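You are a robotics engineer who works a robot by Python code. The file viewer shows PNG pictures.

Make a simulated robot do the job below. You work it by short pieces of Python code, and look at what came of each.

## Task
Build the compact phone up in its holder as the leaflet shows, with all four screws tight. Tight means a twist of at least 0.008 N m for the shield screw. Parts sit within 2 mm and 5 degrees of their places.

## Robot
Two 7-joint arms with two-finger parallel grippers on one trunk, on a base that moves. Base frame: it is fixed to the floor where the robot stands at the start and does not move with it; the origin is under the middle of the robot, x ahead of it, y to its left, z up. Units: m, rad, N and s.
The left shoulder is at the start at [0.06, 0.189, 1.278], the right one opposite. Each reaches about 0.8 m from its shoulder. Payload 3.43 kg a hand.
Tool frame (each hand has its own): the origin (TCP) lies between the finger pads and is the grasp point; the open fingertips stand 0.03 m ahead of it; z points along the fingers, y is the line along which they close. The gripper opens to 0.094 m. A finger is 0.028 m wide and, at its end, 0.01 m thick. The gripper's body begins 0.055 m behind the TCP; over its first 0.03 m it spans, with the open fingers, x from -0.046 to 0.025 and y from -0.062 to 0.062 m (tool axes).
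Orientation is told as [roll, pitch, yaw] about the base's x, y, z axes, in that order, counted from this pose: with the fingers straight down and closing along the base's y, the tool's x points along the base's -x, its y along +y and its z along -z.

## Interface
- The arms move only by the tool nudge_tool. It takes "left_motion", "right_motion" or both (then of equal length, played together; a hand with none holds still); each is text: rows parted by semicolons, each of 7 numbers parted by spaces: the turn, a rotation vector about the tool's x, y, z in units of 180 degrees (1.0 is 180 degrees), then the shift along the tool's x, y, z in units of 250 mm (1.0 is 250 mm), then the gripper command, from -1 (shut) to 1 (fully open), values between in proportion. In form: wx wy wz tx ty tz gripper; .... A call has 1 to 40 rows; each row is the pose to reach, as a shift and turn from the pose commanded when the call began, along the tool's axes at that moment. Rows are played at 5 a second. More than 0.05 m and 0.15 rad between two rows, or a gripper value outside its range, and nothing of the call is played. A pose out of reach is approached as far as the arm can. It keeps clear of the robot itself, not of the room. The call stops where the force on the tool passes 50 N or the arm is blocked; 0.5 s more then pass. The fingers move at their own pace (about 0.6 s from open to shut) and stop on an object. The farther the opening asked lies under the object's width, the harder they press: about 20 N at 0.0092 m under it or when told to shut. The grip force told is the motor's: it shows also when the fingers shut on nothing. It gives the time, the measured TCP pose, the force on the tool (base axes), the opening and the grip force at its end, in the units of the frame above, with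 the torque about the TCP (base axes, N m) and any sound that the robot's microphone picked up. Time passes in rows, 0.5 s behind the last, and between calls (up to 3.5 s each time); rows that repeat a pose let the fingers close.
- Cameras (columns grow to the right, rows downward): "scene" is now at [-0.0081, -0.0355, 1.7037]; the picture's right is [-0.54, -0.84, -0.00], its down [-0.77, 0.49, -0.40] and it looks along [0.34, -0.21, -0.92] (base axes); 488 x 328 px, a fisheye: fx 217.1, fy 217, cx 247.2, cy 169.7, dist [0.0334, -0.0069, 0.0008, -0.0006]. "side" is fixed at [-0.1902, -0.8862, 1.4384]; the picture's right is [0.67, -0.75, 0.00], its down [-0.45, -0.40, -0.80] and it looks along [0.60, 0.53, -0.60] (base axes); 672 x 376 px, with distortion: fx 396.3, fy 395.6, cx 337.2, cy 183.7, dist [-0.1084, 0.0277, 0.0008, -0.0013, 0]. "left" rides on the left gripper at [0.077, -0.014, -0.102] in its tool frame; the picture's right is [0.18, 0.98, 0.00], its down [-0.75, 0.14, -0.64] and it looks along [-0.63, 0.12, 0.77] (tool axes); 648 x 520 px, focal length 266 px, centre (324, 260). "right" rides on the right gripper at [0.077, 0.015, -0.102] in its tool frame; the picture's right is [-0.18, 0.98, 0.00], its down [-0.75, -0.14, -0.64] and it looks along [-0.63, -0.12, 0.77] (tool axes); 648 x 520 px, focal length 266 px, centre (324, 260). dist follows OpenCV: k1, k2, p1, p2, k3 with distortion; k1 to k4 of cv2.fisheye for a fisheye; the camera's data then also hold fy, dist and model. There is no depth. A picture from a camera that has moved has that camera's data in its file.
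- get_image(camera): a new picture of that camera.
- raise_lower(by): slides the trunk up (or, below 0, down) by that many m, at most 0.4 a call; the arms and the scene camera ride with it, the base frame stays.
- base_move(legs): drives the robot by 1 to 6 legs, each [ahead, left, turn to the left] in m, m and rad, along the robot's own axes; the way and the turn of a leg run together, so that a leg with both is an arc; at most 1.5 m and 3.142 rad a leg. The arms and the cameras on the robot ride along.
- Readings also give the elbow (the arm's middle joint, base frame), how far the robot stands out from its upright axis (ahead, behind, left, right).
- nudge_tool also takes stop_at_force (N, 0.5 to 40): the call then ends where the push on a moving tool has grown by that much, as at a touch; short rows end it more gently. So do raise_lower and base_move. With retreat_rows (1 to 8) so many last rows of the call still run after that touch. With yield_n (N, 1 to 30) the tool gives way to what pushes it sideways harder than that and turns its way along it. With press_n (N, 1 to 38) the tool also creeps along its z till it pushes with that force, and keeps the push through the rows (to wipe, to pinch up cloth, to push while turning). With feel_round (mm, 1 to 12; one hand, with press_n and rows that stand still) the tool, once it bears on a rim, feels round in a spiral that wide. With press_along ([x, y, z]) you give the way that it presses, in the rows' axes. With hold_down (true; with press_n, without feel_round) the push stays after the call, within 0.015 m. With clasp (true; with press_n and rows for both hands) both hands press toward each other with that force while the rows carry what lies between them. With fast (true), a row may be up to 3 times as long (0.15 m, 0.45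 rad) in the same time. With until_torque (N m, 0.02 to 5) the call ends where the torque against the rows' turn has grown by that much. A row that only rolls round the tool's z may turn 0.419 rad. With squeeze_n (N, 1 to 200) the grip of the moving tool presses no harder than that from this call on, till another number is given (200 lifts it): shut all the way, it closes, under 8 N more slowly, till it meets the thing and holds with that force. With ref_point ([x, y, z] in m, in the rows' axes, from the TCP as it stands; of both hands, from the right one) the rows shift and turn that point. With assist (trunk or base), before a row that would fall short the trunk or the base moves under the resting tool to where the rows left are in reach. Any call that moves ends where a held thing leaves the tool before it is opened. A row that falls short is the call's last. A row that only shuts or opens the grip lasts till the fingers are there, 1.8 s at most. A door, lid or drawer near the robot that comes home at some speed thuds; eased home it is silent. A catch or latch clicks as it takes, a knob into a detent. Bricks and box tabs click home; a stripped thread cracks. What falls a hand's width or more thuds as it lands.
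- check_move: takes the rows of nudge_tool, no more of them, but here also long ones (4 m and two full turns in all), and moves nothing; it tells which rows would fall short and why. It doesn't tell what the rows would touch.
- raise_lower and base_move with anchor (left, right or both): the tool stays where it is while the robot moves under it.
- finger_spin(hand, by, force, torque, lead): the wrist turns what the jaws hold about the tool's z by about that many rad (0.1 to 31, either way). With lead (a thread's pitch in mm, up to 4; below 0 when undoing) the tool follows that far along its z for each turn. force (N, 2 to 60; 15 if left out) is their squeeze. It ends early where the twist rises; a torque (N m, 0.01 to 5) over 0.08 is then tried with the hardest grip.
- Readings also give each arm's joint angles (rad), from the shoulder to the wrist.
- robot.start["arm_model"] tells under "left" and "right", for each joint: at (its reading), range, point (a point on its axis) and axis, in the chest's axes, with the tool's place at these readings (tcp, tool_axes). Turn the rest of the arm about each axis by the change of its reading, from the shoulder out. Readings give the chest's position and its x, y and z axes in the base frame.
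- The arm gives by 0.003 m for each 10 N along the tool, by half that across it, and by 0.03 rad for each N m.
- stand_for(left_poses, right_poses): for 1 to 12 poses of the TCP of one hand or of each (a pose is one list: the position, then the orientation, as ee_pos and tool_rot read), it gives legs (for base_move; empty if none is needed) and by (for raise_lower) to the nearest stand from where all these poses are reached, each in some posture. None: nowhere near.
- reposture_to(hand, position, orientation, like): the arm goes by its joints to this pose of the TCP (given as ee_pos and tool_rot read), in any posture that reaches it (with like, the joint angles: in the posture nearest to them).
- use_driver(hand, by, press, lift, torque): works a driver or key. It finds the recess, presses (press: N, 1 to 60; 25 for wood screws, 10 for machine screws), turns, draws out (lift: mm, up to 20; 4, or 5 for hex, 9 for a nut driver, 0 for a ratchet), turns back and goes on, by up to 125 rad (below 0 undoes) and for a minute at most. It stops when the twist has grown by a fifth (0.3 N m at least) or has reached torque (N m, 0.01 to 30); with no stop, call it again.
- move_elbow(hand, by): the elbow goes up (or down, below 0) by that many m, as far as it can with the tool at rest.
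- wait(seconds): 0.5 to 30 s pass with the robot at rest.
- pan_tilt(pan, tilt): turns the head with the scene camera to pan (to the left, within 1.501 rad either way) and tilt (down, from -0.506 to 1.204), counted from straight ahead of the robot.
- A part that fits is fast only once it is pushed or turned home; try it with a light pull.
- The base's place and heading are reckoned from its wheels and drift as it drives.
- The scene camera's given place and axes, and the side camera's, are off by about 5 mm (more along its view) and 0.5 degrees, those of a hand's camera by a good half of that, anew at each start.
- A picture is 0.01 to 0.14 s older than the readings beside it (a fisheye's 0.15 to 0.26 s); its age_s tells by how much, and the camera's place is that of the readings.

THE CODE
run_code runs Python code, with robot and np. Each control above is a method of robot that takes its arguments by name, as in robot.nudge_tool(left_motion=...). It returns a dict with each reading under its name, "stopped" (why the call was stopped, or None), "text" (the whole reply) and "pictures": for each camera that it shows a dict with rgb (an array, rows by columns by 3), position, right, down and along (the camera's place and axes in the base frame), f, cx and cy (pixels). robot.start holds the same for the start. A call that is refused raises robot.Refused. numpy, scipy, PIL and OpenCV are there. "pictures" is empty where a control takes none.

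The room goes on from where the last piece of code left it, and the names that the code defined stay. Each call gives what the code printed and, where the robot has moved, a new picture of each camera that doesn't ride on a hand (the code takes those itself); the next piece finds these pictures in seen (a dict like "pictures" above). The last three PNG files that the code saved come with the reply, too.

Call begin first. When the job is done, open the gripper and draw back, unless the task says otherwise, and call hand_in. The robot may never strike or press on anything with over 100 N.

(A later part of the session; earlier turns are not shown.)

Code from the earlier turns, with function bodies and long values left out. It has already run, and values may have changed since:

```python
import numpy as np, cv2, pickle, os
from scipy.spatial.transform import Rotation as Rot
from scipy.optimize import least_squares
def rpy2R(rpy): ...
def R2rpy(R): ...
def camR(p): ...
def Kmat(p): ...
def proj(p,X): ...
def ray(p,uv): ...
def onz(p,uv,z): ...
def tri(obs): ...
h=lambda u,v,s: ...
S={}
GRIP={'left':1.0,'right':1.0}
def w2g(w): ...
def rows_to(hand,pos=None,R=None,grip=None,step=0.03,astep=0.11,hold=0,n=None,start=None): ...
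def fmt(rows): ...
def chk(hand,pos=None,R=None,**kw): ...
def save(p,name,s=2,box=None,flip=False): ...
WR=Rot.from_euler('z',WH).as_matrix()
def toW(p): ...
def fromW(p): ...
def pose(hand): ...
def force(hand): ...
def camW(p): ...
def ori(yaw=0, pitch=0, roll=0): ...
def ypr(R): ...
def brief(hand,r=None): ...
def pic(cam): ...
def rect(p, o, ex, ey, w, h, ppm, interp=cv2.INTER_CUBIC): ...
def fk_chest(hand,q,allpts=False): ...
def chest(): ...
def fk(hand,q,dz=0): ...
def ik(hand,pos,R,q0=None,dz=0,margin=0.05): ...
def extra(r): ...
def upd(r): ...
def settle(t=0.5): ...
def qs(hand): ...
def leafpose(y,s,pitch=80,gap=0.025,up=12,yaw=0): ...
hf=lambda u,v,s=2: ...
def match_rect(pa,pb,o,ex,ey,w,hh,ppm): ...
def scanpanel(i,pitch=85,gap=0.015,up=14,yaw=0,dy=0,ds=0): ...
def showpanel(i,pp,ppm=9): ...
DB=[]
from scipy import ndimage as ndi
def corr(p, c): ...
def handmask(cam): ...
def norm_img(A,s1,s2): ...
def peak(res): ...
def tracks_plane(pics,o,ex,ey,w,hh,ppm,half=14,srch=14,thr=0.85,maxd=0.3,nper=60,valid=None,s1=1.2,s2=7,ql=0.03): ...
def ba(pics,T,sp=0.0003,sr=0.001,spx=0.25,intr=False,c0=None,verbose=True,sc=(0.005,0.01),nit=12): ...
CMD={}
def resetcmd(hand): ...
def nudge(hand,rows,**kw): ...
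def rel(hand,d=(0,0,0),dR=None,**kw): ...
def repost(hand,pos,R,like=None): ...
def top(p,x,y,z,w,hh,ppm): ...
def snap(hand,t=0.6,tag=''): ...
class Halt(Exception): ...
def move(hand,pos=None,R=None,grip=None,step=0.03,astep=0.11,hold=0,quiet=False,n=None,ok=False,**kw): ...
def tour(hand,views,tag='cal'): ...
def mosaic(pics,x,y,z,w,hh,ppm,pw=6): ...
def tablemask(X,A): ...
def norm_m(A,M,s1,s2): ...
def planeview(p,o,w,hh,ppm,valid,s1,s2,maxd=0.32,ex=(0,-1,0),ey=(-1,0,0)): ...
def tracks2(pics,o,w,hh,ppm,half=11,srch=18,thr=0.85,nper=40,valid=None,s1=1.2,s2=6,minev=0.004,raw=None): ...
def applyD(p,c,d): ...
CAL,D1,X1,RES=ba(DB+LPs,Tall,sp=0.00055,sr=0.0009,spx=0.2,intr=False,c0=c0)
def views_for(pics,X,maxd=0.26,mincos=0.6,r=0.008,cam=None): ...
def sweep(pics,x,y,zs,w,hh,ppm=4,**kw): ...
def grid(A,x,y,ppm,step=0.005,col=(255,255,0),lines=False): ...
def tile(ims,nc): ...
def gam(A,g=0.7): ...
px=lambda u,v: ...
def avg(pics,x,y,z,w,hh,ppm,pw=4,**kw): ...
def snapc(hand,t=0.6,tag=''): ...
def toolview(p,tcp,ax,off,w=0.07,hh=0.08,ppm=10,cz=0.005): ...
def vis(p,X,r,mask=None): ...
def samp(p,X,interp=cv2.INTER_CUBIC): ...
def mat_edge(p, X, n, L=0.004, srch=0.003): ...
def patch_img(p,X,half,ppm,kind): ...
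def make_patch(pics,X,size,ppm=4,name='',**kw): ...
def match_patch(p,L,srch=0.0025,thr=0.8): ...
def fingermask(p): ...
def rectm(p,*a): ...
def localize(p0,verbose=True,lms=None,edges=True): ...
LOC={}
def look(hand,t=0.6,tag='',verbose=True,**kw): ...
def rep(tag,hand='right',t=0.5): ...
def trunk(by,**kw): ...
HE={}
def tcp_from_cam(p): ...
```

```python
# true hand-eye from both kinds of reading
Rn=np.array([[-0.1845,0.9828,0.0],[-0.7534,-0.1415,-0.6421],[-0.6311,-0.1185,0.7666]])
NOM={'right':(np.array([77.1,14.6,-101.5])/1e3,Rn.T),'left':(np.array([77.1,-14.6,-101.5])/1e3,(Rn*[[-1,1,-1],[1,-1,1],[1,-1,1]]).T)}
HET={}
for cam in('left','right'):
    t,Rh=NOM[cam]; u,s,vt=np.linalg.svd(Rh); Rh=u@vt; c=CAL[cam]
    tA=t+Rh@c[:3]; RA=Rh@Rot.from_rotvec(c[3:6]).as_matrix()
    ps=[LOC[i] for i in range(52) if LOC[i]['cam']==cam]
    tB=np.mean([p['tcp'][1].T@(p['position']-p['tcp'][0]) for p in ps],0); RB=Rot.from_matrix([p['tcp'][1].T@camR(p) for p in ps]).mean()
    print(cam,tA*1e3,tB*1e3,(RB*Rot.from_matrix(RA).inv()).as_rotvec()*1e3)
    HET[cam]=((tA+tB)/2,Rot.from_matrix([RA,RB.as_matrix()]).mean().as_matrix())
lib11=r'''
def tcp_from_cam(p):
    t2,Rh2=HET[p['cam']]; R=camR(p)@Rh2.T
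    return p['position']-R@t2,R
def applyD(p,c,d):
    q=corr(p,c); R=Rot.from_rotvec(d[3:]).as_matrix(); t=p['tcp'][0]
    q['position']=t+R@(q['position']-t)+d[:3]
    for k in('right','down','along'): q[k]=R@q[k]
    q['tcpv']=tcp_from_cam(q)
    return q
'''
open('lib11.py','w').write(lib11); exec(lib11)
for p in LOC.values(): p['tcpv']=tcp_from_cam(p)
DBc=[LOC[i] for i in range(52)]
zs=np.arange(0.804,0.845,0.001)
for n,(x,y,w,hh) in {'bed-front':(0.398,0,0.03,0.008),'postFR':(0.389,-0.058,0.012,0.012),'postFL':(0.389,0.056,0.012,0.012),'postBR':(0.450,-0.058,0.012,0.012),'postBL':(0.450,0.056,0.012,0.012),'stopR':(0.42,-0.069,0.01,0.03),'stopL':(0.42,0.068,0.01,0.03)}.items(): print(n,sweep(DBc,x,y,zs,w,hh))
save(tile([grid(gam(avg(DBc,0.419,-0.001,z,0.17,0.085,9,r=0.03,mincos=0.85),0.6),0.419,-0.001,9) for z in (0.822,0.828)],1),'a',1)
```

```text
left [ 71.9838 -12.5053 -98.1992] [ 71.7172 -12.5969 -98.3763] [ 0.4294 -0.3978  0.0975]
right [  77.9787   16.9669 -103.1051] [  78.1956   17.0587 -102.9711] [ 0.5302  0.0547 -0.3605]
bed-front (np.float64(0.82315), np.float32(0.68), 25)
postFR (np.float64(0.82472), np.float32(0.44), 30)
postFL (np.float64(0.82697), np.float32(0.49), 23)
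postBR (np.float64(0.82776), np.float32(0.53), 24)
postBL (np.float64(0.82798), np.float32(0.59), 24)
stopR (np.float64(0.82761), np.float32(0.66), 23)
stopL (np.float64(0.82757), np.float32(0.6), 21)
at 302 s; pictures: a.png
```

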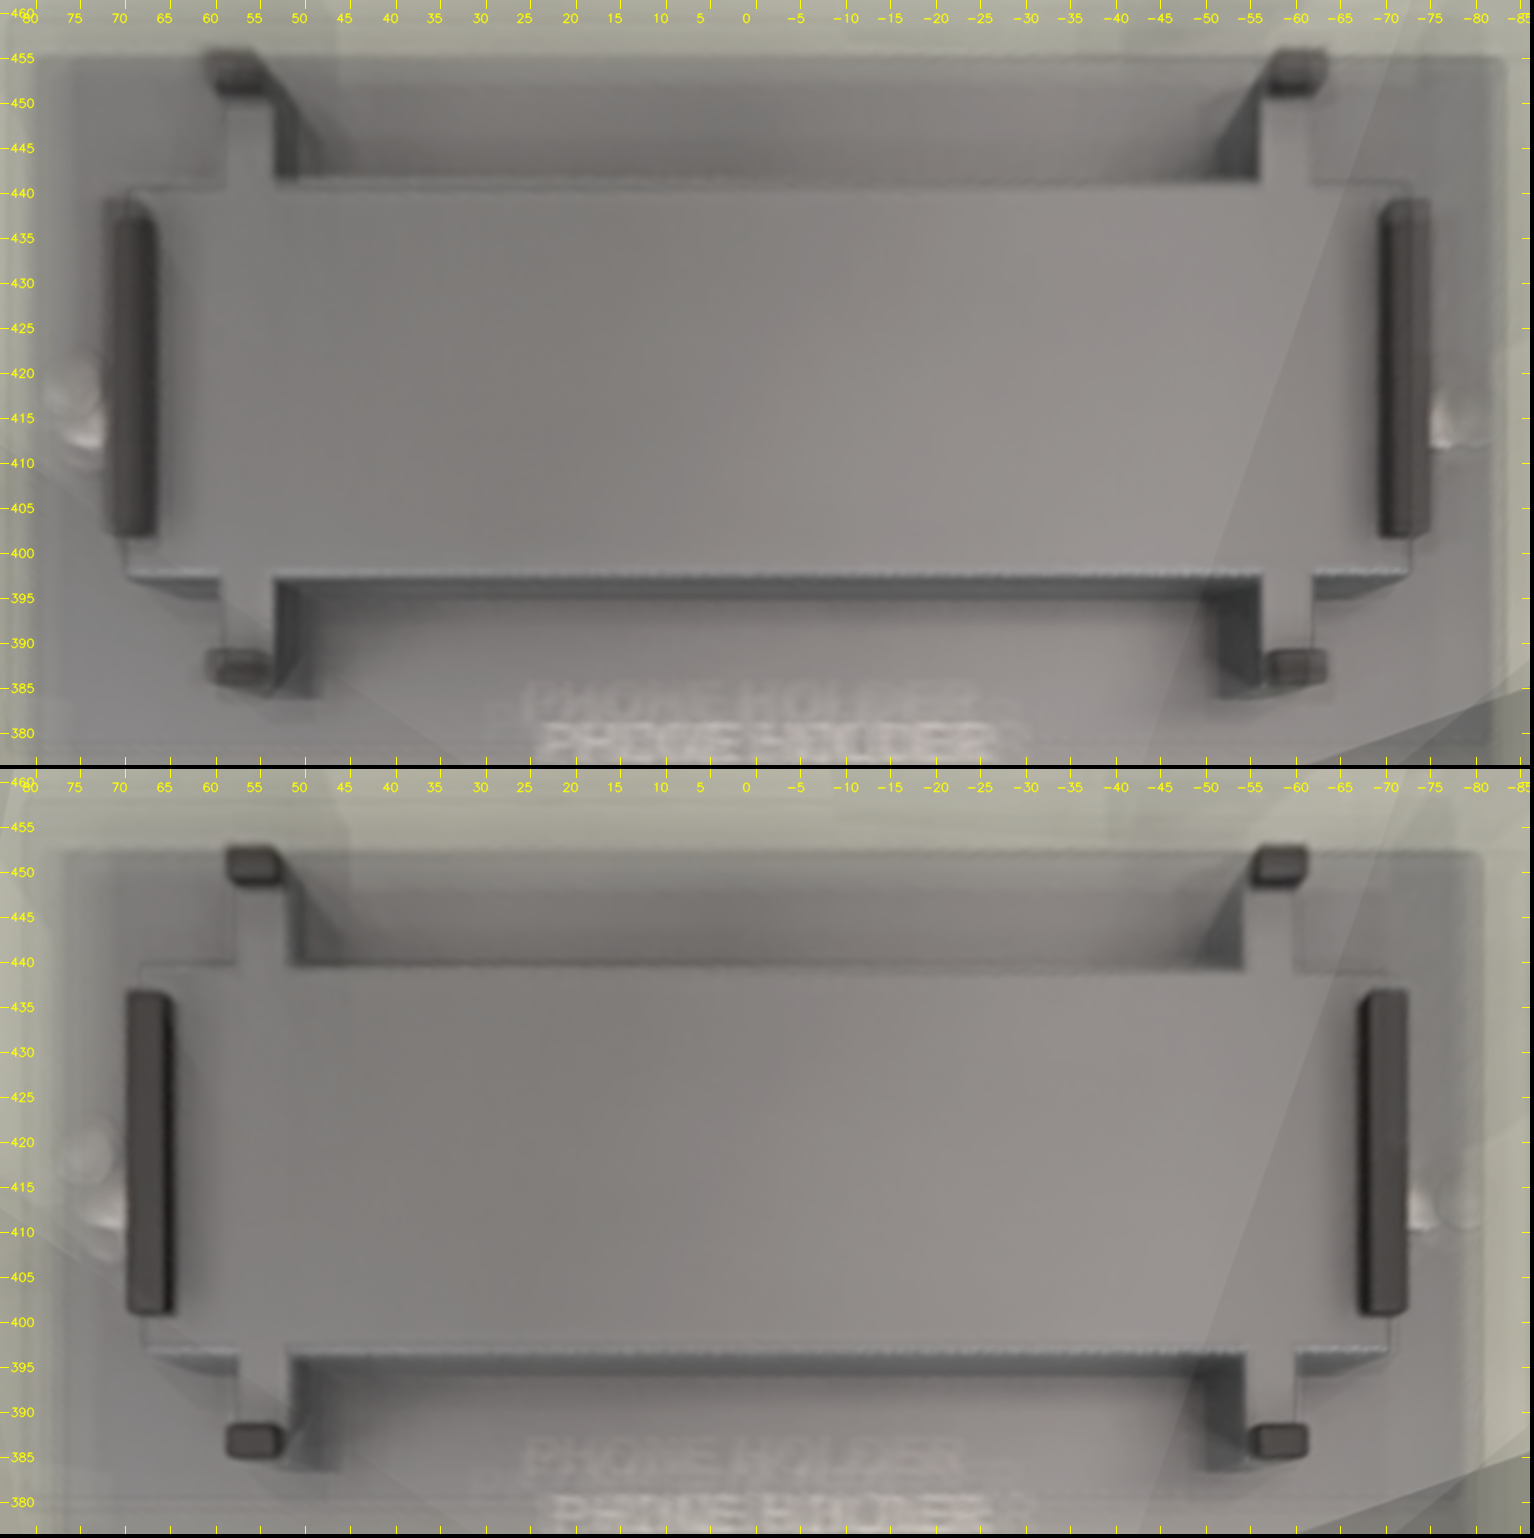

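```python
move('right',[0.43,-0.2,0.93],ori(0,0),grip=1)
def tour(hand,views,tag='cal'):
    out=[]
    for v in views:
        move(hand,v[:3],ori(*v[3:]),quiet=True); out.append(look(hand,0.6,tag))
    return out
move('left',[0.50,0.28,0.90],ori(0,0))
HV=tour('left',[(0.57,0.28,0.865,0,0,0),(0.57,0.335,0.865,0,0,0),(0.55,0.37,0.865,60,0,0),(0.55,0.33,0.865,90,0,0),(0.54,0.29,0.865,-50,0,0),(0.55,0.26,0.865,-90,0,0),(0.55,0.16,0.865,-90,0,0),(0.57,0.17,0.865,0,0,0),(0.49,0.17,0.865,0,0,0),(0.49,0.31,0.865,0,0,0),(0.41,0.31,0.87,0,0,0),(0.41,0.22,0.88,0,0,0)],'matL')
ALL=lambda:[p for p in LOC.values() if p['sd'].max()<0.0002 and p['w']>0.09]
zs=np.arange(0.802,0.83,0.0007)
for n,(x,y,w,hh) in {'coil':(0.548,0.301,0.03,0.03),'boss':(0.526,0.345,0.006,0.006),'rimR':(0.548,0.238,0.006,0.02),'rimF':(0.518,0.3,0.02,0.005)}.items(): print(n,sweep(ALL(),x,y,zs,w,hh))
```

```text
right p [ 0.4282 -0.1982  0.9308] ypr [ 0.17 -0.29 -0.11] F [-0.2 -0.2  0.3] w 0.0936 gf 0.1 stop None
left p [0.5013 0.2803 0.8942] ypr [-0.23 -0.11  0.23] F [ 0.3  0.3 -0.2] w 0.094 gf 0.0 stop None
  loc left 95 n 52 med 0.14 d [-0.31 -0.16  0.66  0.09  0.1   0.39] sd [0.05 0.1  0.04] tcp [570.21 278.76 862.42] [-0.18  0.05  0.31]
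  loc left 96 n 40 med 0.16 d [-0.29 -0.42  0.18 -0.95  0.04 -0.58] sd [0.06 0.08 0.08] tcp [571.33 334.03 866.8 ] [-0.18  0.02  0.28]
  loc left 97 n 71 med 0.13 d [ 0.21 -0.45  0.25 -0.24 -0.08 -1.14] sd [0.06 0.07 0.09] tcp [551.76 370.23 863.99] [59.7  -0.03  0.18]
  loc left 98 n 33 med 0.11 d [0.12 0.21 0.56 0.11 0.14 0.05] sd [0.08 0.14 0.14] tcp [550.9  329.05 863.24] [89.8   0.19  0.1 ]
  loc left 99 n 34 med 0.33 d [ 0.06  0.57 -0.19  0.6  -0.16  1.2 ] sd [0.07 0.08 0.07] tcp [541.37 288.77 863.29] [-50.29  -0.16   0.23]
  loc left 100 n 10 med 0.05 d [-0.92 -0.8   1.07 -0.35  0.36 -0.04] sd [0.12 0.17 0.19] tcp [552.11 258.63 863.49] [-90.33  -0.3   -0.24]
  loc left 101 n 56 med 0.11 d [-1.12 -0.63 -0.18  0.08  0.27 -0.28] sd [0.06 0.06 0.08] tcp [550.62 160.99 864.67] [-90.31  -0.31  -0.23]
  loc left 102 n 52 med 0.12 d [ 0.84  0.36 -0.19 -0.7   0.59 -0.06] sd [0.05 0.05 0.05] tcp [569.56 168.45 863.93] [-0.33 -0.25  0.32]
  loc left 103 n 61 med 0.10 d [-1.13  0.22  0.66  0.29 -0.26 -0.42] sd [0.05 0.06 0.05] tcp [488.42 170.61 865.12] [-0.33 -0.16  0.34]
  loc left 104 n 36 med 0.18 d [-1.33  1.6  -0.14  0.7   0.11  0.56] sd [0.06 0.1  0.07] tcp [490.72 310.76 862.95] [-0.33 -0.08  0.33]
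  loc left 105 n 45 med 0.15 d [ 0.24  0.76  0.1   0.25 -0.67  0.65] sd [0.06 0.1  0.06] tcp [410.3  311.82 867.81] [-0.3  -0.16  0.3 ]
  loc left 106 n 82 med 0.13 d [-1.18  0.04 -0.03 -0.25  0.58 -0.13] sd [0.04 0.07 0.03] tcp [409.24 220.28 875.98] [-0.31 -0.17  0.32]
coil (np.float64(0.812), np.float32(0.69), 9)
<string>:18: RuntimeWarning: invalid value encountered in divide
boss (np.float64(0.8293), np.float32(nan), 10)
rimR (np.float64(0.81827), np.float32(0.75), 9)
rimF (np.float64(0.8178), np.float32(0.71), 10)
at 336 s; pictures: scene, side
```

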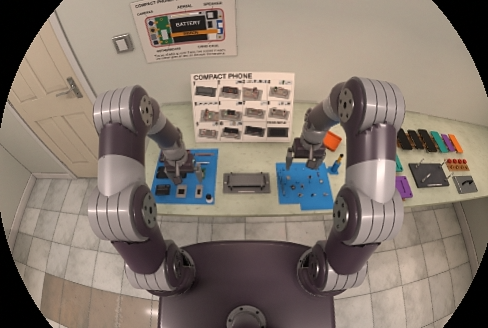

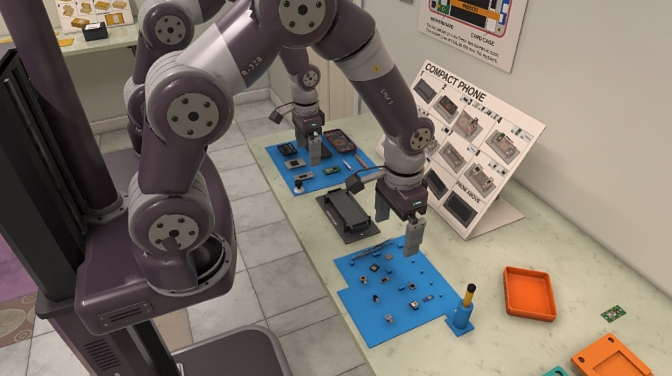

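```python
def mosaic(pics,x,y,z,w,hh,ppm,pw=6,maxd=0.3):
    acc=0;ws=0
    for p in pics:
        if np.linalg.norm(p['position']-[x,y,z])>maxd: continue
        a=([x,y,z],[0,-1,0],[-1,0,0],w,hh,ppm)
        A=rect(p,*a).astype(np.float32); M=rectm(p,*a).astype(np.float32); H,W=M.shape
        u=y-(np.arange(W)-(W-1)/2)/ppm/1000; v=x-(np.arange(H)-(H-1)/2)/ppm/1000
        c=p['position']; d=np.sqrt((u[None]-c[1])**2+(v[:,None]-c[0])**2+(z-c[2])**2)
        wt=M*((c[2]-z)/d)**pw*(0.15/d)**pw
        acc=acc+A*wt[...,None]; ws=ws+wt
    return np.clip(acc/(ws[...,None]+1e-12),0,255).astype(np.uint8)
save(tile([grid(gam(mosaic(HV,0.548,0.304,z,0.15,0.072,10,4),0.6),0.548,0.304,10) for z in (0.8125,0.8185)],1),'a',1)
save(gam(HV[0]['rgb'],0.7),'b',3,box=(100,0,600,260),flip=True)
```

```text
at 336 s; pictures: a.png, b.png
```

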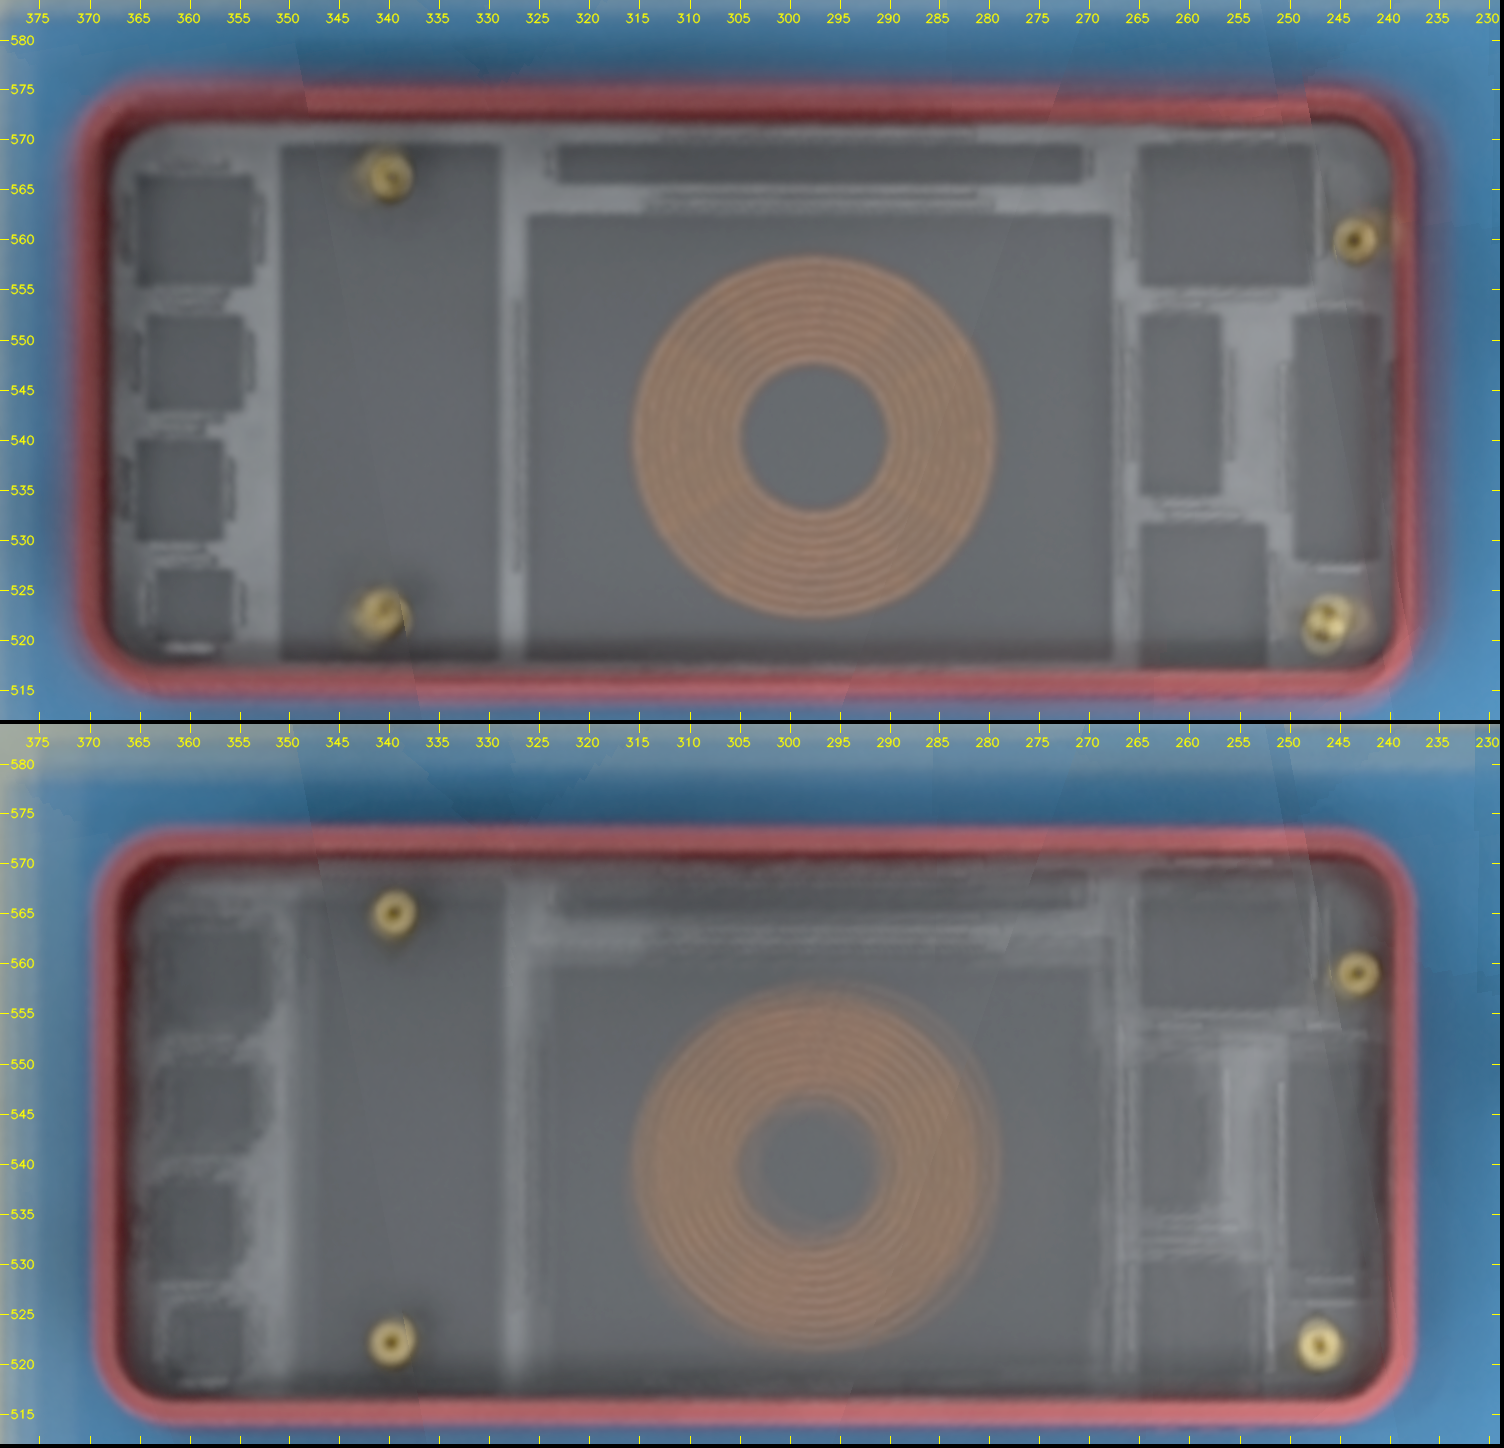

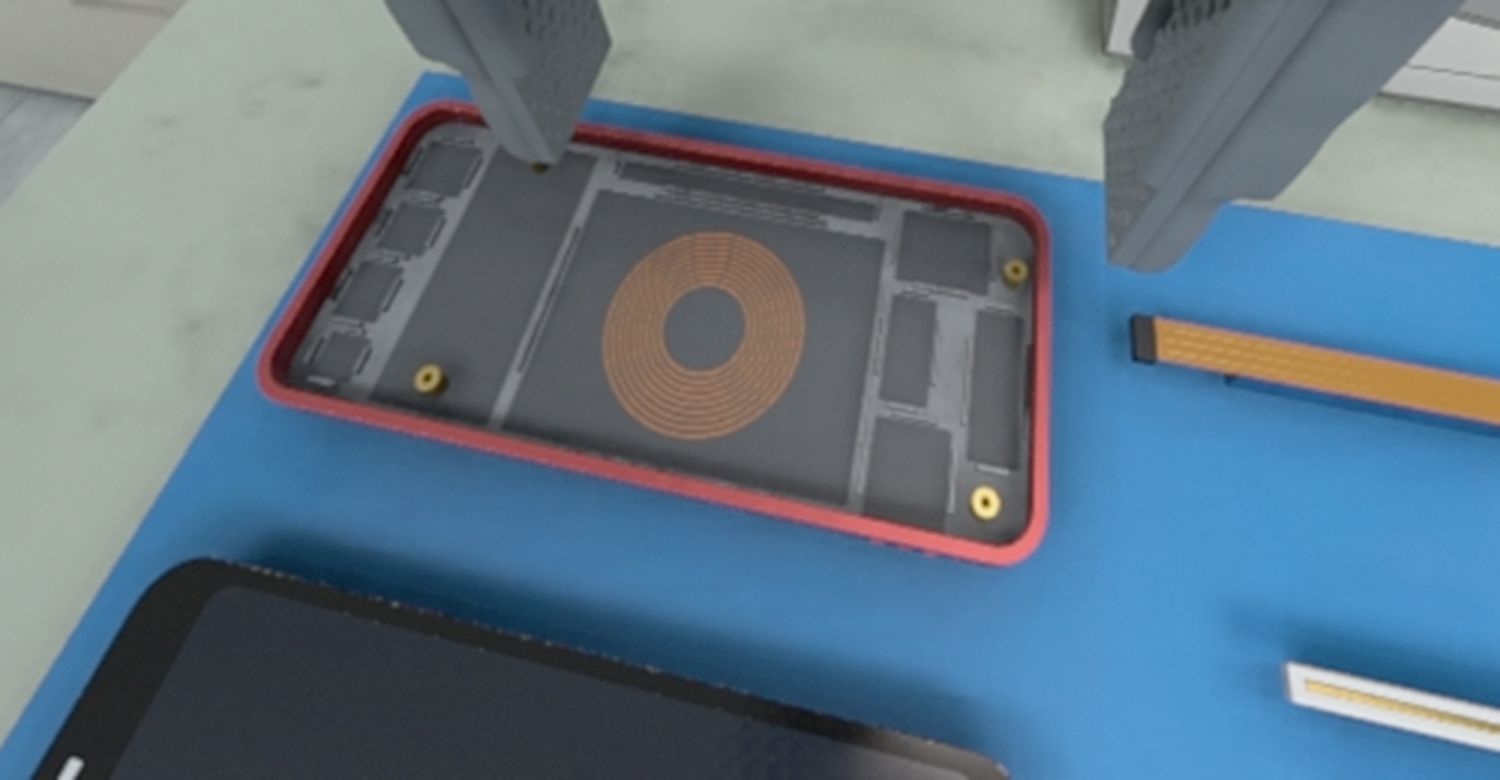

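```python
lib12=r'''
OFF={'left':(np.zeros(3),np.eye(3)),'right':(np.zeros(3),np.eye(3))}
LAST={}
def look(hand,t=0.5,tag='',verbose=True,**kw):
    p=localize(snap(hand,t,tag),verbose,**kw); LOC[p['id']]=p; LAST[hand]=p
    OFF[hand]=(p['tcpv'][0]-CMD[hand][0],p['tcpv'][1]@CMD[hand][1].T)
    p.pop('rgbf',None)
    return p
def resetcmd(hand):
    CMD[hand]=pose(hand); OFF[hand]=(np.zeros(3),np.eye(3))
def go(hand,pos=None,R=None,**kw):
    # move with the last seen offset taken out
    o,Ro=OFF[hand]
    return move(hand,None if pos is None else np.asarray(pos,float)-o,None if R is None else Ro.T@R,**kw)
def servo(hand,pos,R,tol=(0.25,0.25,0.3),atol=0.15,it=8,first=True,verbose=True,axes=None,**kw):
    pos=np.asarray(pos,float); tol=np.array(tol)*1e-3*np.ones(3)
    if first: go(hand,pos,R,quiet=True,**kw)
    for k in range(it+1):
        p=look(hand,0.5,verbose=False); e=pos-p['tcpv'][0]; a=np.degrees(Rot.from_matrix(R@p['tcpv'][1].T).as_rotvec())
        ee=e if axes is None else axes.T@e
        ok=(np.abs(ee)<tol).all() and np.abs(a).max()<atol
        if ok or k==it: break
        c,Rc=CMD[hand]; g=1.0 if np.abs(e).max()>0.0008 else 0.75
        move(hand,c+e*g,(Rot.from_rotvec(np.radians(a)).as_matrix()@Rc) if np.abs(a).max()>atol*0.7 else Rc,quiet=True,**kw)
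    if verbose: print('  servo',hand,'it',k,'ok' if ok else 'NOT OK','err mm',np.round(-e*1e3,2),'deg',np.round(-a,2),'sd',np.round(p['sd']*1e3,2),'id',p['id'],'F',np.round(force(hand),1))
    return p
def grip(hand,w,hold=2,**kw):
    g=-1.0 if w<=0 else w2g(w)
    r=nudge(hand,[np.r_[np.zeros(6),g]]*(1+hold),**kw); brief(hand); return r
def edge_obs(p,X,n,t,L=0.002,srch=0.0012,sig=2.5,pol=None,ch=None):
    s=np.arange(-srch-0.0012,srch+0.0012+1e-7,0.0001)
    a=samp(p,X+np.linspace(-L,L,9)[:,None,None]*t+s[None,:,None]*n).mean(0)
    G=ndi.gaussian_filter1d(a,sig,order=1,axis=0)
    g=np.linalg.norm(G,axis=1) if ch is None else G@np.asarray(ch,float)
    k=12+int(np.argmax(g[12:-12]))
    if g[k]<g[k-1] or g[k]<g[k+1]: return None
    return s[k]+0.0001*0.5*(g[k-1]-g[k+1])/(g[k-1]+g[k+1]-2*g[k]-1e-9),g[k]
def fit_rect(pics,c,yaw,lx,ly,z,ch=None,srch=0.0012,inside=True,frac=0.7,ns=5,free_z=False,verbose=True,sides=(0,1,2,3),ming=1.0,maxd=0.25,fixsize=False):
    # rectangle lx (along x) by ly at height z; uses only edges whose outer wall faces away from the camera
    x=np.array([c[0],c[1],np.radians(yaw),lx,ly,z],float); x0=x.copy()
    def pt(x,sd,u):
        ex=np.array([np.cos(x[2]),np.sin(x[2]),0]); ey=np.array([-ex[1],ex[0],0]); C=np.array([x[0],x[1],x[5]])
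        n,t,a,b=[(ex,ey,x[3],x[4]),(-ex,ey,x[3],x[4]),(ey,ex,x[4],x[3]),(-ey,ex,x[4],x[3])][sd]
        return C+n*a/2+t*u*b/2,n,t,b
    for rep in range(2):
        obs=[]
        for p in pics:
            if np.linalg.norm(p['position']-[x[0],x[1],x[5]])>maxd: continue
            for sd in sides:
                for u in np.linspace(-frac,frac,ns):
                    X,n,t,b=pt(x,sd,u); d=p['position']-X
                    if (inside and d@n>0.03*d[2]) or not vis(p,X,0.002,p.get('mask'))[0]: continue
                    m=edge_obs(p,X,n,t,L=min(0.002,b*0.08),srch=srch if rep==0 else min(srch,0.0007),ch=ch)
                    if m and m[1]>ming: obs.append((p,sd,u,X+m[0]*n))
            p.pop('rgbf',None)
        def f(y):
            xx=y*1e-3; r=[]
            for p,sd,u,Y in obs:
                X,n,t,b=pt(xx,sd,u); c0=p['position']; Z=c0+(Y-c0)*(xx[5]-c0[2])/(Y[2]-c0[2]); r.append((Z-X)@n*1e4)
            return np.r_[r,(y-x0*1e3)*np.array([.02,.02,.002,100 if fixsize else .05,100 if fixsize else .05,0.3 if free_z else 300])]
        s=least_squares(f,x*1e3,loss='soft_l1'); x=s.x*1e-3
    if verbose: print('  rect c',np.round(x[:2]*1e3,2),'yaw %.2f'%np.degrees(x[2]),'size',np.round(x[3:5]*1e3,2),'z %.2f'%(x[5]*1e3),'n',np.bincount([o[1] for o in obs],minlength=4),'mad %.2f'%(np.median(np.abs(f(s.x)[:-6]))/10))
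    return x
'''
open('lib12.py','w').write(lib12); exec(lib12)
print('housing'); xh=fit_rect(ALL(),(0.5438,0.3035),0,0.0595,0.1325,0.819,ch=(-1,0,1),free_z=True,inside=True)
print('screen'); xs=fit_rect(ALL(),(0.4595,0.303),0,0.059,0.132,0.8125,ch=(0,0,1),free_z=True,srch=0.003)
save(grid(mosaic(ALL(),0.46,0.25,0.8125,0.29,0.28,5,6),0.46,0.25,5,0.01),'a',1)
```

```text
housing
  rect c [543.94 303.61] yaw -0.06 size [ 59.59 132.42] z 818.00 n [33 12 43 26] mad 0.09
screen
  rect c [459.5  303.75] yaw 0.19 size [ 59.   131.39] z 812.42 n [ 0  0 31 19] mad 0.12
at 336 s; pictures: a.png
```

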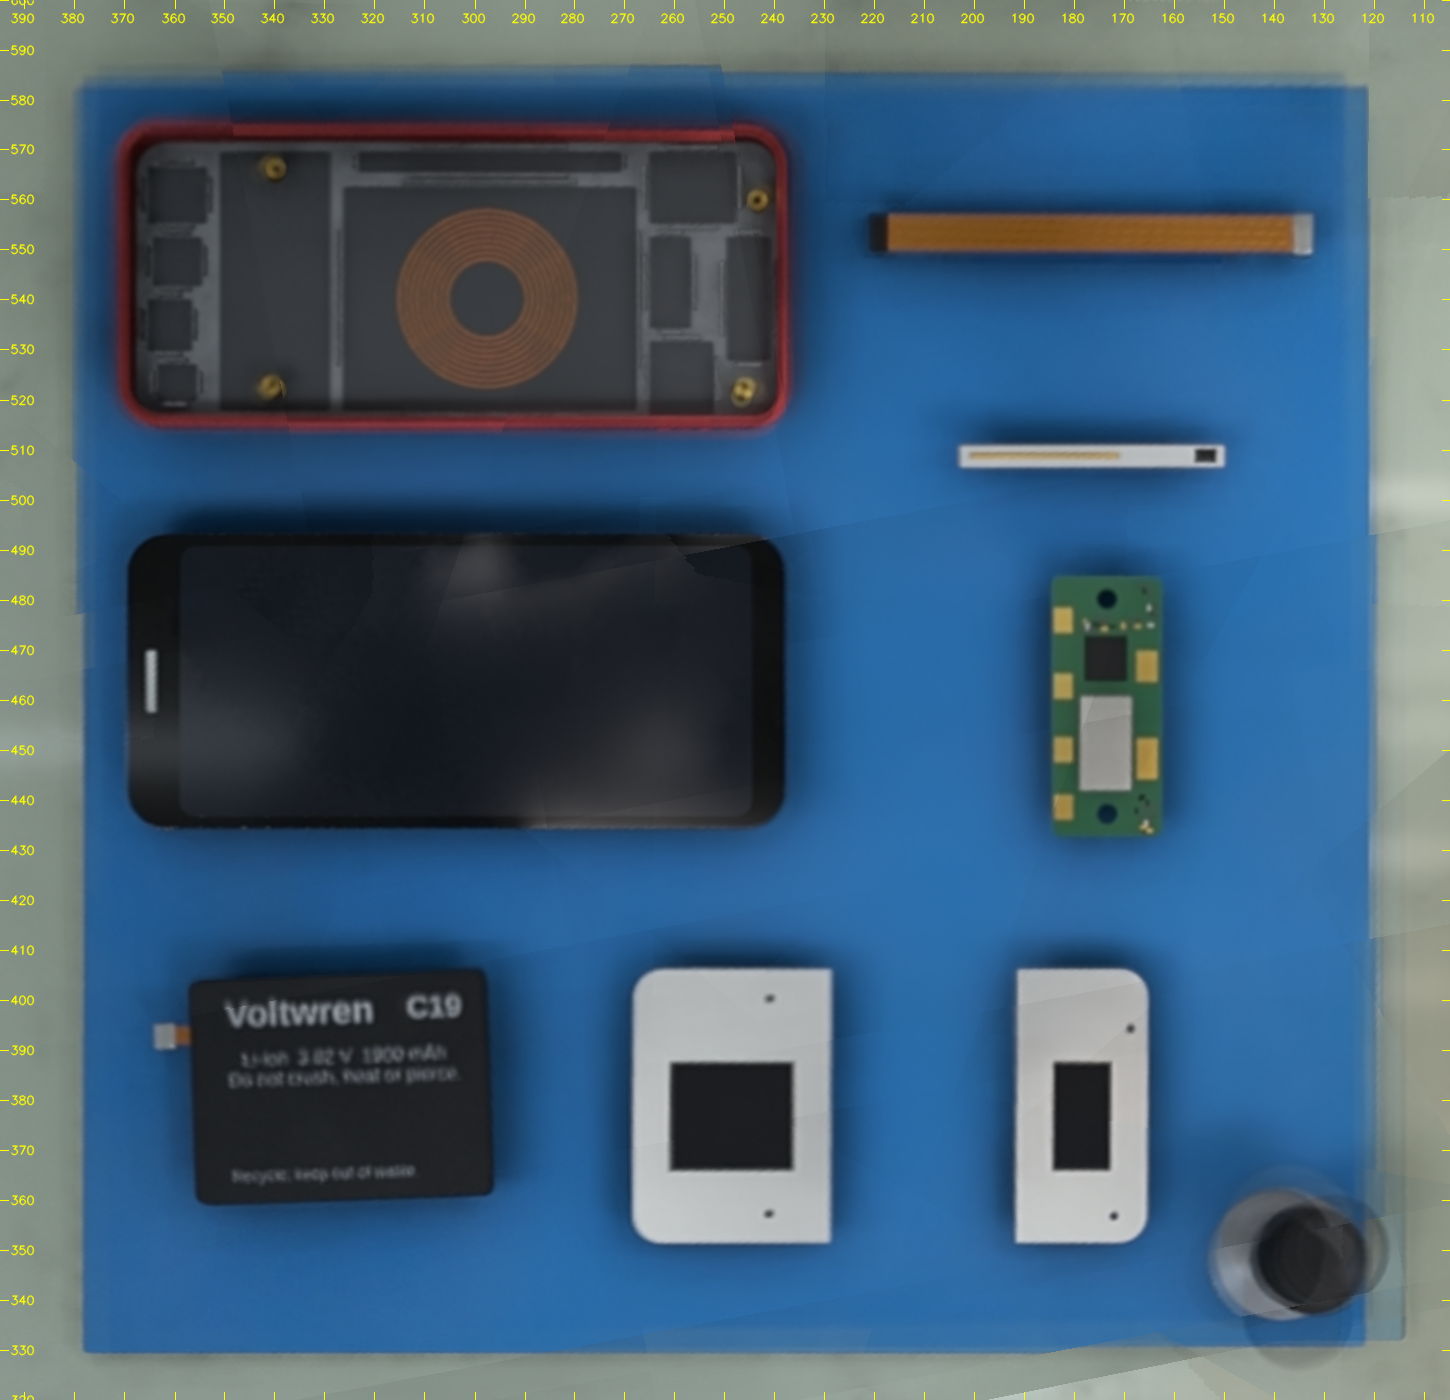

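```python
def fmean(hand,t=1.0):
    r=settle(t); return WR.T@np.array(S[hand+'_mean force'])
def touch(hand,d,f=2.0,step=0.0004,**kw):
    d=np.asarray(d,float); n=int(np.ceil(np.linalg.norm(d)/step)); assert n<=40
    r=move(hand,CMD[hand][0]+d,n=n,stop_at_force=f,ok=True,quiet=True,**kw); return r
TIP={}
for hand,xy in (('left',(0.52,0.06)),('right',(0.53,-0.05))):
    go(hand,[*xy,0.90],ori(),grip=w2g(0.02))
    p=servo(hand,[*xy,0.838],ori(),tol=1.0)
    print('F0',fmean(hand))
    r=touch(hand,[0,0,-0.012]); print(r['stopped'])
    F=fmean(hand); p=look(hand); print('F',F,'TCP z',p['tcpv'][0][2])
    for k in range(2):
        rel(hand,[0,0,0.0005],quiet=True); F=fmean(hand); p=look(hand,0,verbose=False); print('F',F,'TCP z',p['tcpv'][0][2])
    rel(hand,[0,0,0.07]); 
    go(hand,[0.45,0.25 if hand=='left' else -0.2,0.92],ori())
```

```text
left p [0.5191 0.0606 0.8982] ypr [-0.23 -0.06  0.34] F [ 0.8  1.  -0.2] w 0.0195 gf 0.0 stop None
  servo left it 8 NOT OK err mm [-0.61  0.15 -0.16] deg [ 0.39  0.4  -0.29] sd [0.04 0.03 0.05] id 115 F [-0.8  0.1  0.4]
F0 [ 0.1027  0.1648 -0.05  ]
  >> stopped in row 19 (left hand): the force on the tool changed by as much as was asked; the commanded pose now lies on the row's line, as far along as the tool got
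left p [0.5201 0.0594 0.8309] ypr [-0.29 -0.4   0.52] F [0.  0.7 0.5] w 0.0195 gf 0.1 stop stopped in row 19 (left hand): the force on the tool changed by as much as was asked; the commanded pose now lies on the row's line, as far along as the tool got
stopped in row 19 (left hand): the force on the tool changed by as much as was asked; the commanded pose now lies on the row's line, as far along as the tool got
  loc left 116 n 84 med 0.08 d [ 0.88  0.49 -0.05 -0.   -0.89  0.1 ] sd [0.03 0.03 0.05] tcp [519.59  59.56 830.38] [-0.24 -0.39  0.4 ]
F [ 0.0428 -0.1232  0.11  ] TCP z 0.8303763317799646
F [ 0.307   0.0465 -0.34  ] TCP z 0.8305995160997413
F [0.0275 0.012  0.06  ] TCP z 0.8317320273162082
left p [0.5205 0.0587 0.9018] ypr [-0.23 -0.29  0.52] F [ 0.6 -0.3 -0.6] w 0.0195 gf 0.2 stop None
left p [0.4484 0.2513 0.9187] ypr [ 0.23 -0.23  0.  ] F [-0.8  0.1 -0.2] w 0.0195 gf 0.1 stop None
right p [ 0.5274 -0.0485  0.9024] ypr [ 0.17 -0.23  0.  ] F [-0.1  0.3  0.6] w 0.0199 gf 0.1 stop None
  servo right it 6 ok err mm [-0.28 -0.71  0.26] deg [0.09 0.1  0.02] sd [0.02 0.02 0.02] id 125 F [-0.7  0.3 -0.3]
F0 [0.0811 0.2644 0.01  ]
  >> stopped in row 22 (right hand): the force on the tool changed by as much as was asked; the commanded pose now lies on the row's line, as far along as the tool got
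right p [ 0.5322 -0.0494  0.8296] ypr [ 0.11 -0.11  0.23] F [ 0.2  0.1 -1.2] w 0.0199 gf 0.1 stop stopped in row 22 (right hand): the force on the tool changed by as much as was asked; the commanded pose now lies on the row's line, as far along as the tool got
stopped in row 22 (right hand): the force on the tool changed by as much as was asked; the commanded pose now lies on the row's line, as far along as the tool got
  loc right 126 n 118 med 0.12 d [ 0.55  0.26  0.25  0.53 -0.37 -1.75] sd [0.02 0.02 0.02] tcp [530.42 -49.48 830.26] [ 0.01 -0.09  0.07]
F [-0.3213 -0.0637 -0.06  ] TCP z 0.8302593083168338
F [ 0.0687  0.3681 -0.26  ] TCP z 0.8309463086371207
F [0.1638 0.0496 0.08  ] TCP z 0.8309615961458959
right p [ 0.5279 -0.0497  0.9004] ypr [ 0.11 -0.    0.23] F [ 0.2  0.1 -1. ] w 0.0199 gf 0.0 stop None
right p [ 0.4519 -0.2019  0.9177] ypr [-0.06 -0.    0.29] F [-0.2 -0.1  0. ] w 0.0199 gf 0.1 stop None
at 385 s; pictures: scene, side
```

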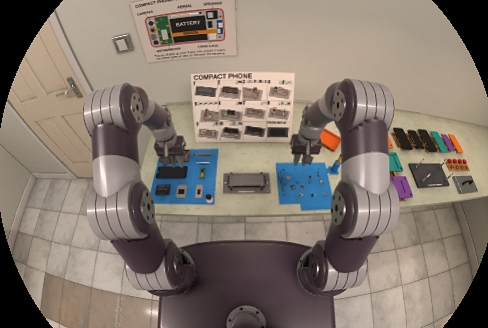

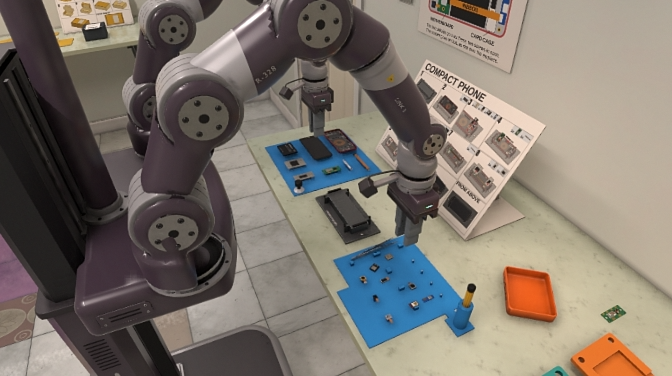

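```python
for i in range(107,129):
    p=LOC[i]; print(i,p['cam'],'cmd',np.round(p['cmd'][0]*1e3,2),ypr(p['cmd'][1]),'vis',np.round(p['tcpv'][0]*1e3,2),ypr(p['tcpv'][1]),'read',ypr(p['tcp'][1]),p['q'])
```

```text
107 left cmd [520.  60. 838.] [ 0. -0.  0.] vis [521.2   59.05 835.79] [-0.24  0.01  0.28] read [-0.23 -0.06  0.34] [-0.276  0.853  0.328  1.269 -0.007  0.691  0.279]
108 left cmd [518.8   60.95 840.21] [ 0.24 -0.01 -0.28] vis [519.22  59.74 837.82] [-0.28 -0.11  0.23] read [-0.23 -0.06  0.34] [-0.276  0.841  0.332  1.283 -0.007  0.686  0.279]
109 left cmd [519.39  61.15 840.34] [ 0.52  0.1  -0.51] vis [519.95  61.33 838.1 ] [ 0.26 -0.09 -0.22] read [ 0.29 -0.11 -0.17] [-0.269  0.841  0.332  1.281  0.005  0.686  0.271]
110 left cmd [519.43  59.82 840.24] [ 0.26  0.18 -0.3 ] vis [519.86  59.94 838.15] [ 0.25 -0.09 -0.21] read [ 0.29 -0.11 -0.17] [-0.272  0.843  0.33   1.279  0.005  0.688  0.274]
111 left cmd [519.54  59.86 840.13] [ 0.01  0.27 -0.08] vis [519.52  60.23 837.3 ] [-0.25  0.35  0.32] read [-0.29  0.34  0.4 ] [-0.276  0.84   0.335  1.285 -0.012  0.677  0.283]
112 left cmd [519.9   59.69 840.66] [ 0.26 -0.08 -0.4 ] vis [520.79  60.16 838.35] [-0.26 -0.24 -0.16] read [-0.23 -0.17 -0.11] [-0.271  0.846  0.328  1.274  0.005  0.695  0.265]
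113 left cmd [519.31  59.57 840.4 ] [ 0.52  0.17 -0.24] vis [520.36  60.43 838.59] [ 0.24  0.2  -0.07] read [ 0.29  0.17 -0.11] [-0.271  0.84   0.332  1.281  0.002  0.682  0.276]
114 left cmd [519.04  59.25 839.95] [ 0.29 -0.04 -0.16] vis [519.22  59.84 837.7 ] [ 0.22  0.13 -0.16] read [ 0.29  0.17 -0.11] [-0.274  0.838  0.335  1.285  0.002  0.679  0.279]
115 left cmd [519.62  59.37 840.18] [ 0.07 -0.16 -0.01] vis [519.39  60.15 837.84] [-0.29 -0.4   0.39] read [-0.29 -0.4   0.52] [-0.276  0.848  0.328  1.274 -0.009  0.698  0.279]
116 left cmd [520.07  59.43 830.9 ] [-0.29 -0.4   0.52] vis [519.59  59.56 830.38] [-0.24 -0.39  0.4 ] read [-0.29 -0.4   0.52] [-0.276  0.866  0.332  1.264 -0.009  0.688  0.281]
117 left cmd [520.07  59.43 831.4 ] [-0.29 -0.4   0.52] vis [520.53  59.82 830.6 ] [-0.25 -0.43  0.4 ] read [-0.29 -0.4   0.52] [-0.276  0.867  0.33   1.262 -0.009  0.691  0.279]
118 left cmd [520.07  59.43 831.9 ] [-0.29 -0.4   0.52] vis [520.37  59.43 831.73] [-0.27 -0.29  0.43] read [-0.29 -0.4   0.52] [-0.276  0.864  0.328  1.262 -0.009  0.693  0.281]
119 right cmd [530. -50. 838.] [ 0. -0.  0.] vis [527.83 -46.94 838.63] [ 0.15 -0.15  0.05] read [ 0.17 -0.11 -0.  ] [-0.293  0.902  0.26   1.258  0.002  0.719  0.286]
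120 right cmd [532.17 -53.06 837.37] [-0.15  0.15 -0.05] vis [528.62 -49.43 837.8 ] [ 0.17 -0.12  0.06] read [ 0.17 -0.11 -0.  ] [-0.286  0.906  0.26   1.257  0.002  0.717  0.281]
121 right cmd [533.55 -53.62 837.57] [-0.32  0.27 -0.11] vis [530.31 -50.42 837.94] [-0.35  0.32 -0.01] read [-0.29  0.4  -0.  ] [-0.284  0.904  0.262  1.257 -0.002  0.71   0.291]
122 right cmd [533.31 -53.31 837.62] [ 0.03 -0.05 -0.1 ] vis [530.02 -50.72 836.96] [ 0.2  -0.16 -0.1 ] read [ 0.23 -0.17 -0.11] [-0.284  0.913  0.258  1.25  -0.002  0.723  0.281]
123 right cmd [533.29 -52.59 838.66] [-0.17  0.11  0.  ] vis [530.02 -50.47 838.65] [ 0.21 -0.15 -0.07] read [ 0.23 -0.17 -0.11] [-0.284  0.909  0.257  1.251 -0.002  0.724  0.281]
124 right cmd [533.28 -52.24 838.17] [-0.38  0.26  0.08] vis [529.74 -49.93 838.73] [-0.3   0.31 -0.11] read [-0.4   0.34 -0.11] [-0.288  0.902  0.262  1.258 -0.005  0.712  0.295]
125 right cmd [533.47 -52.29 837.62] [-0.08 -0.06  0.19] vis [529.72 -50.71 838.26] [ 0.02 -0.1   0.09] read [ 0.11 -0.11  0.23] [-0.284  0.906  0.26   1.253  0.003  0.721  0.279]
126 right cmd [532.25 -49.36 829.6 ] [ 0.11 -0.11  0.23] vis [530.42 -49.48 830.26] [ 0.01 -0.09  0.07] read [ 0.11 -0.11  0.23] [-0.286  0.927  0.262  1.239  0.003  0.712  0.281]
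127 right cmd [532.25 -49.36 830.1 ] [ 0.11 -0.11  0.23] vis [530.35 -50.18 830.95] [ 0.02 -0.09  0.1 ] read [ 0.11 -0.11  0.23] [-0.284  0.925  0.262  1.241  0.003  0.712  0.279]
128 right cmd [532.25 -49.36 830.6 ] [ 0.11 -0.11  0.23] vis [530.32 -50.21 830.96] [-0.   -0.09  0.09] read [ 0.11 -0.11  0.23] [-0.284  0.925  0.262  1.241  0.003  0.712  0.279]
at 385 s; pictures: none, as the robot has not moved
```

```python
go('right',[0.43,-0.04,0.885],ori(),grip=w2g(0.03))
def hop(hand,pos,R,dp=(0.002,0.002,0.003),da=(1,1,1),**kw):
    p0,R0_=CMD[hand]; g=GRIP[hand]
    row=lambda p,Rr:np.r_[Rot.from_matrix(R0_.T@Rr).as_rotvec()/np.pi,R0_.T@(p-p0)/0.25,g]
    a=row(pos+np.array(dp),Rot.from_rotvec(np.radians(da)).as_matrix()@R)
    return nudge(hand,[a,a,row(pos,R)],**kw)
c,Rc=CMD['right']; out=[]
for i in range(6):
    hop('right',c,Rc); p=look('right',0.5,verbose=False); print('same',np.round((p['tcpv'][0]-c)*1e3,2),ypr(p['tcpv'][1]),p['q'])
for i in range(1,11):
    cc=c+np.array([0.0002,0.0002,0])*i
    hop('right',cc,Rc); p=look('right',0.5,verbose=False); print('step',i,np.round((p['tcpv'][0]-c)*1e3,2),'v-c',np.round((p['tcpv'][0]-cc)*1e3,2),ypr(p['tcpv'][1]),p['q'])
```

```text
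right p [ 0.4281 -0.0401  0.8855] ypr [ 0.   -0.11  0.11] F [-0.9  0.1  0.5] w 0.0298 gf 0.1 stop None
same [-2.2  -0.99  0.58] [0.05 0.16 0.1 ] [-0.38   0.511  0.412  1.663  0.     0.55   0.377]
same [-1.91 -1.44  1.64] [0.05 0.04 0.06] [-0.379  0.511  0.408  1.662  0.     0.557  0.375]
same [-0.6  -1.45  1.5 ] [ 0.04 -0.06 -0.06] [-0.377  0.517  0.407  1.656  0.     0.562  0.375]
same [-0.81 -1.62  1.52] [ 0.03 -0.19  0.4 ] [-0.374  0.515  0.407  1.658  0.014  0.56   0.36 ]
same [-1.33 -0.76  1.15] [ 0.22  0.17 -0.05] [-0.38   0.513  0.408  1.66  -0.003  0.555  0.375]
same [-2.11  0.14  0.45] [0.22 0.03 0.41] [-0.379  0.513  0.41   1.662  0.012  0.552  0.361]
step 1 [-1.67  0.03  0.72] v-c [-1.87 -0.17  0.72] [ 0.12 -0.04 -0.02] [-0.382  0.517  0.408  1.658 -0.002  0.559  0.379]
step 2 [-1.44 -0.03  0.13] v-c [-1.84 -0.43  0.13] [ 0.11 -0.13  0.41] [-0.377  0.517  0.408  1.656  0.014  0.557  0.361]
step 3 [-2.39 -0.42  0.34] v-c [-2.99 -1.02  0.34] [0.12 0.02 0.33] [-0.379  0.51   0.412  1.665  0.007  0.548  0.368]
step 4 [-2.15 -0.08 -0.05] v-c [-2.95 -0.88 -0.05] [0.18 0.01 0.22] [-0.38   0.515  0.412  1.662  0.005  0.552  0.37 ]
step 5 [-1.02  1.19  0.73] v-c [-2.02  0.19  0.73] [ 0.02 -0.01 -0.01] [-0.384  0.518  0.407  1.653 -0.002  0.56   0.382]
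step 6 [-1.36  1.04  1.19] v-c [-2.56 -0.16  1.19] [0.23 0.14 0.11] [-0.384  0.515  0.408  1.658  0.     0.557  0.377]
step 7 [-0.74  0.91  1.08] v-c [-2.14 -0.49  1.08] [ 0.22 -0.01  0.02] [-0.382  0.518  0.407  1.655  0.     0.56   0.377]
step 8 [-0.73  0.55  0.58] v-c [-2.33 -1.05  0.58] [ 0.2  -0.11 -0.03] [-0.382  0.52   0.407  1.653  0.     0.564  0.375]
step 9 [-0.35  1.36  0.8 ] v-c [-2.15 -0.44  0.8 ] [-0.02 -0.12  0.2 ] [-0.382  0.52   0.407  1.651  0.007  0.562  0.375]
step 10 [-0.25  1.29  0.39] v-c [-2.25 -0.71  0.39] [-0.04 -0.22  0.15] [-0.382  0.524  0.405  1.649  0.005  0.565  0.375]
at 411 s; pictures: scene, side
```

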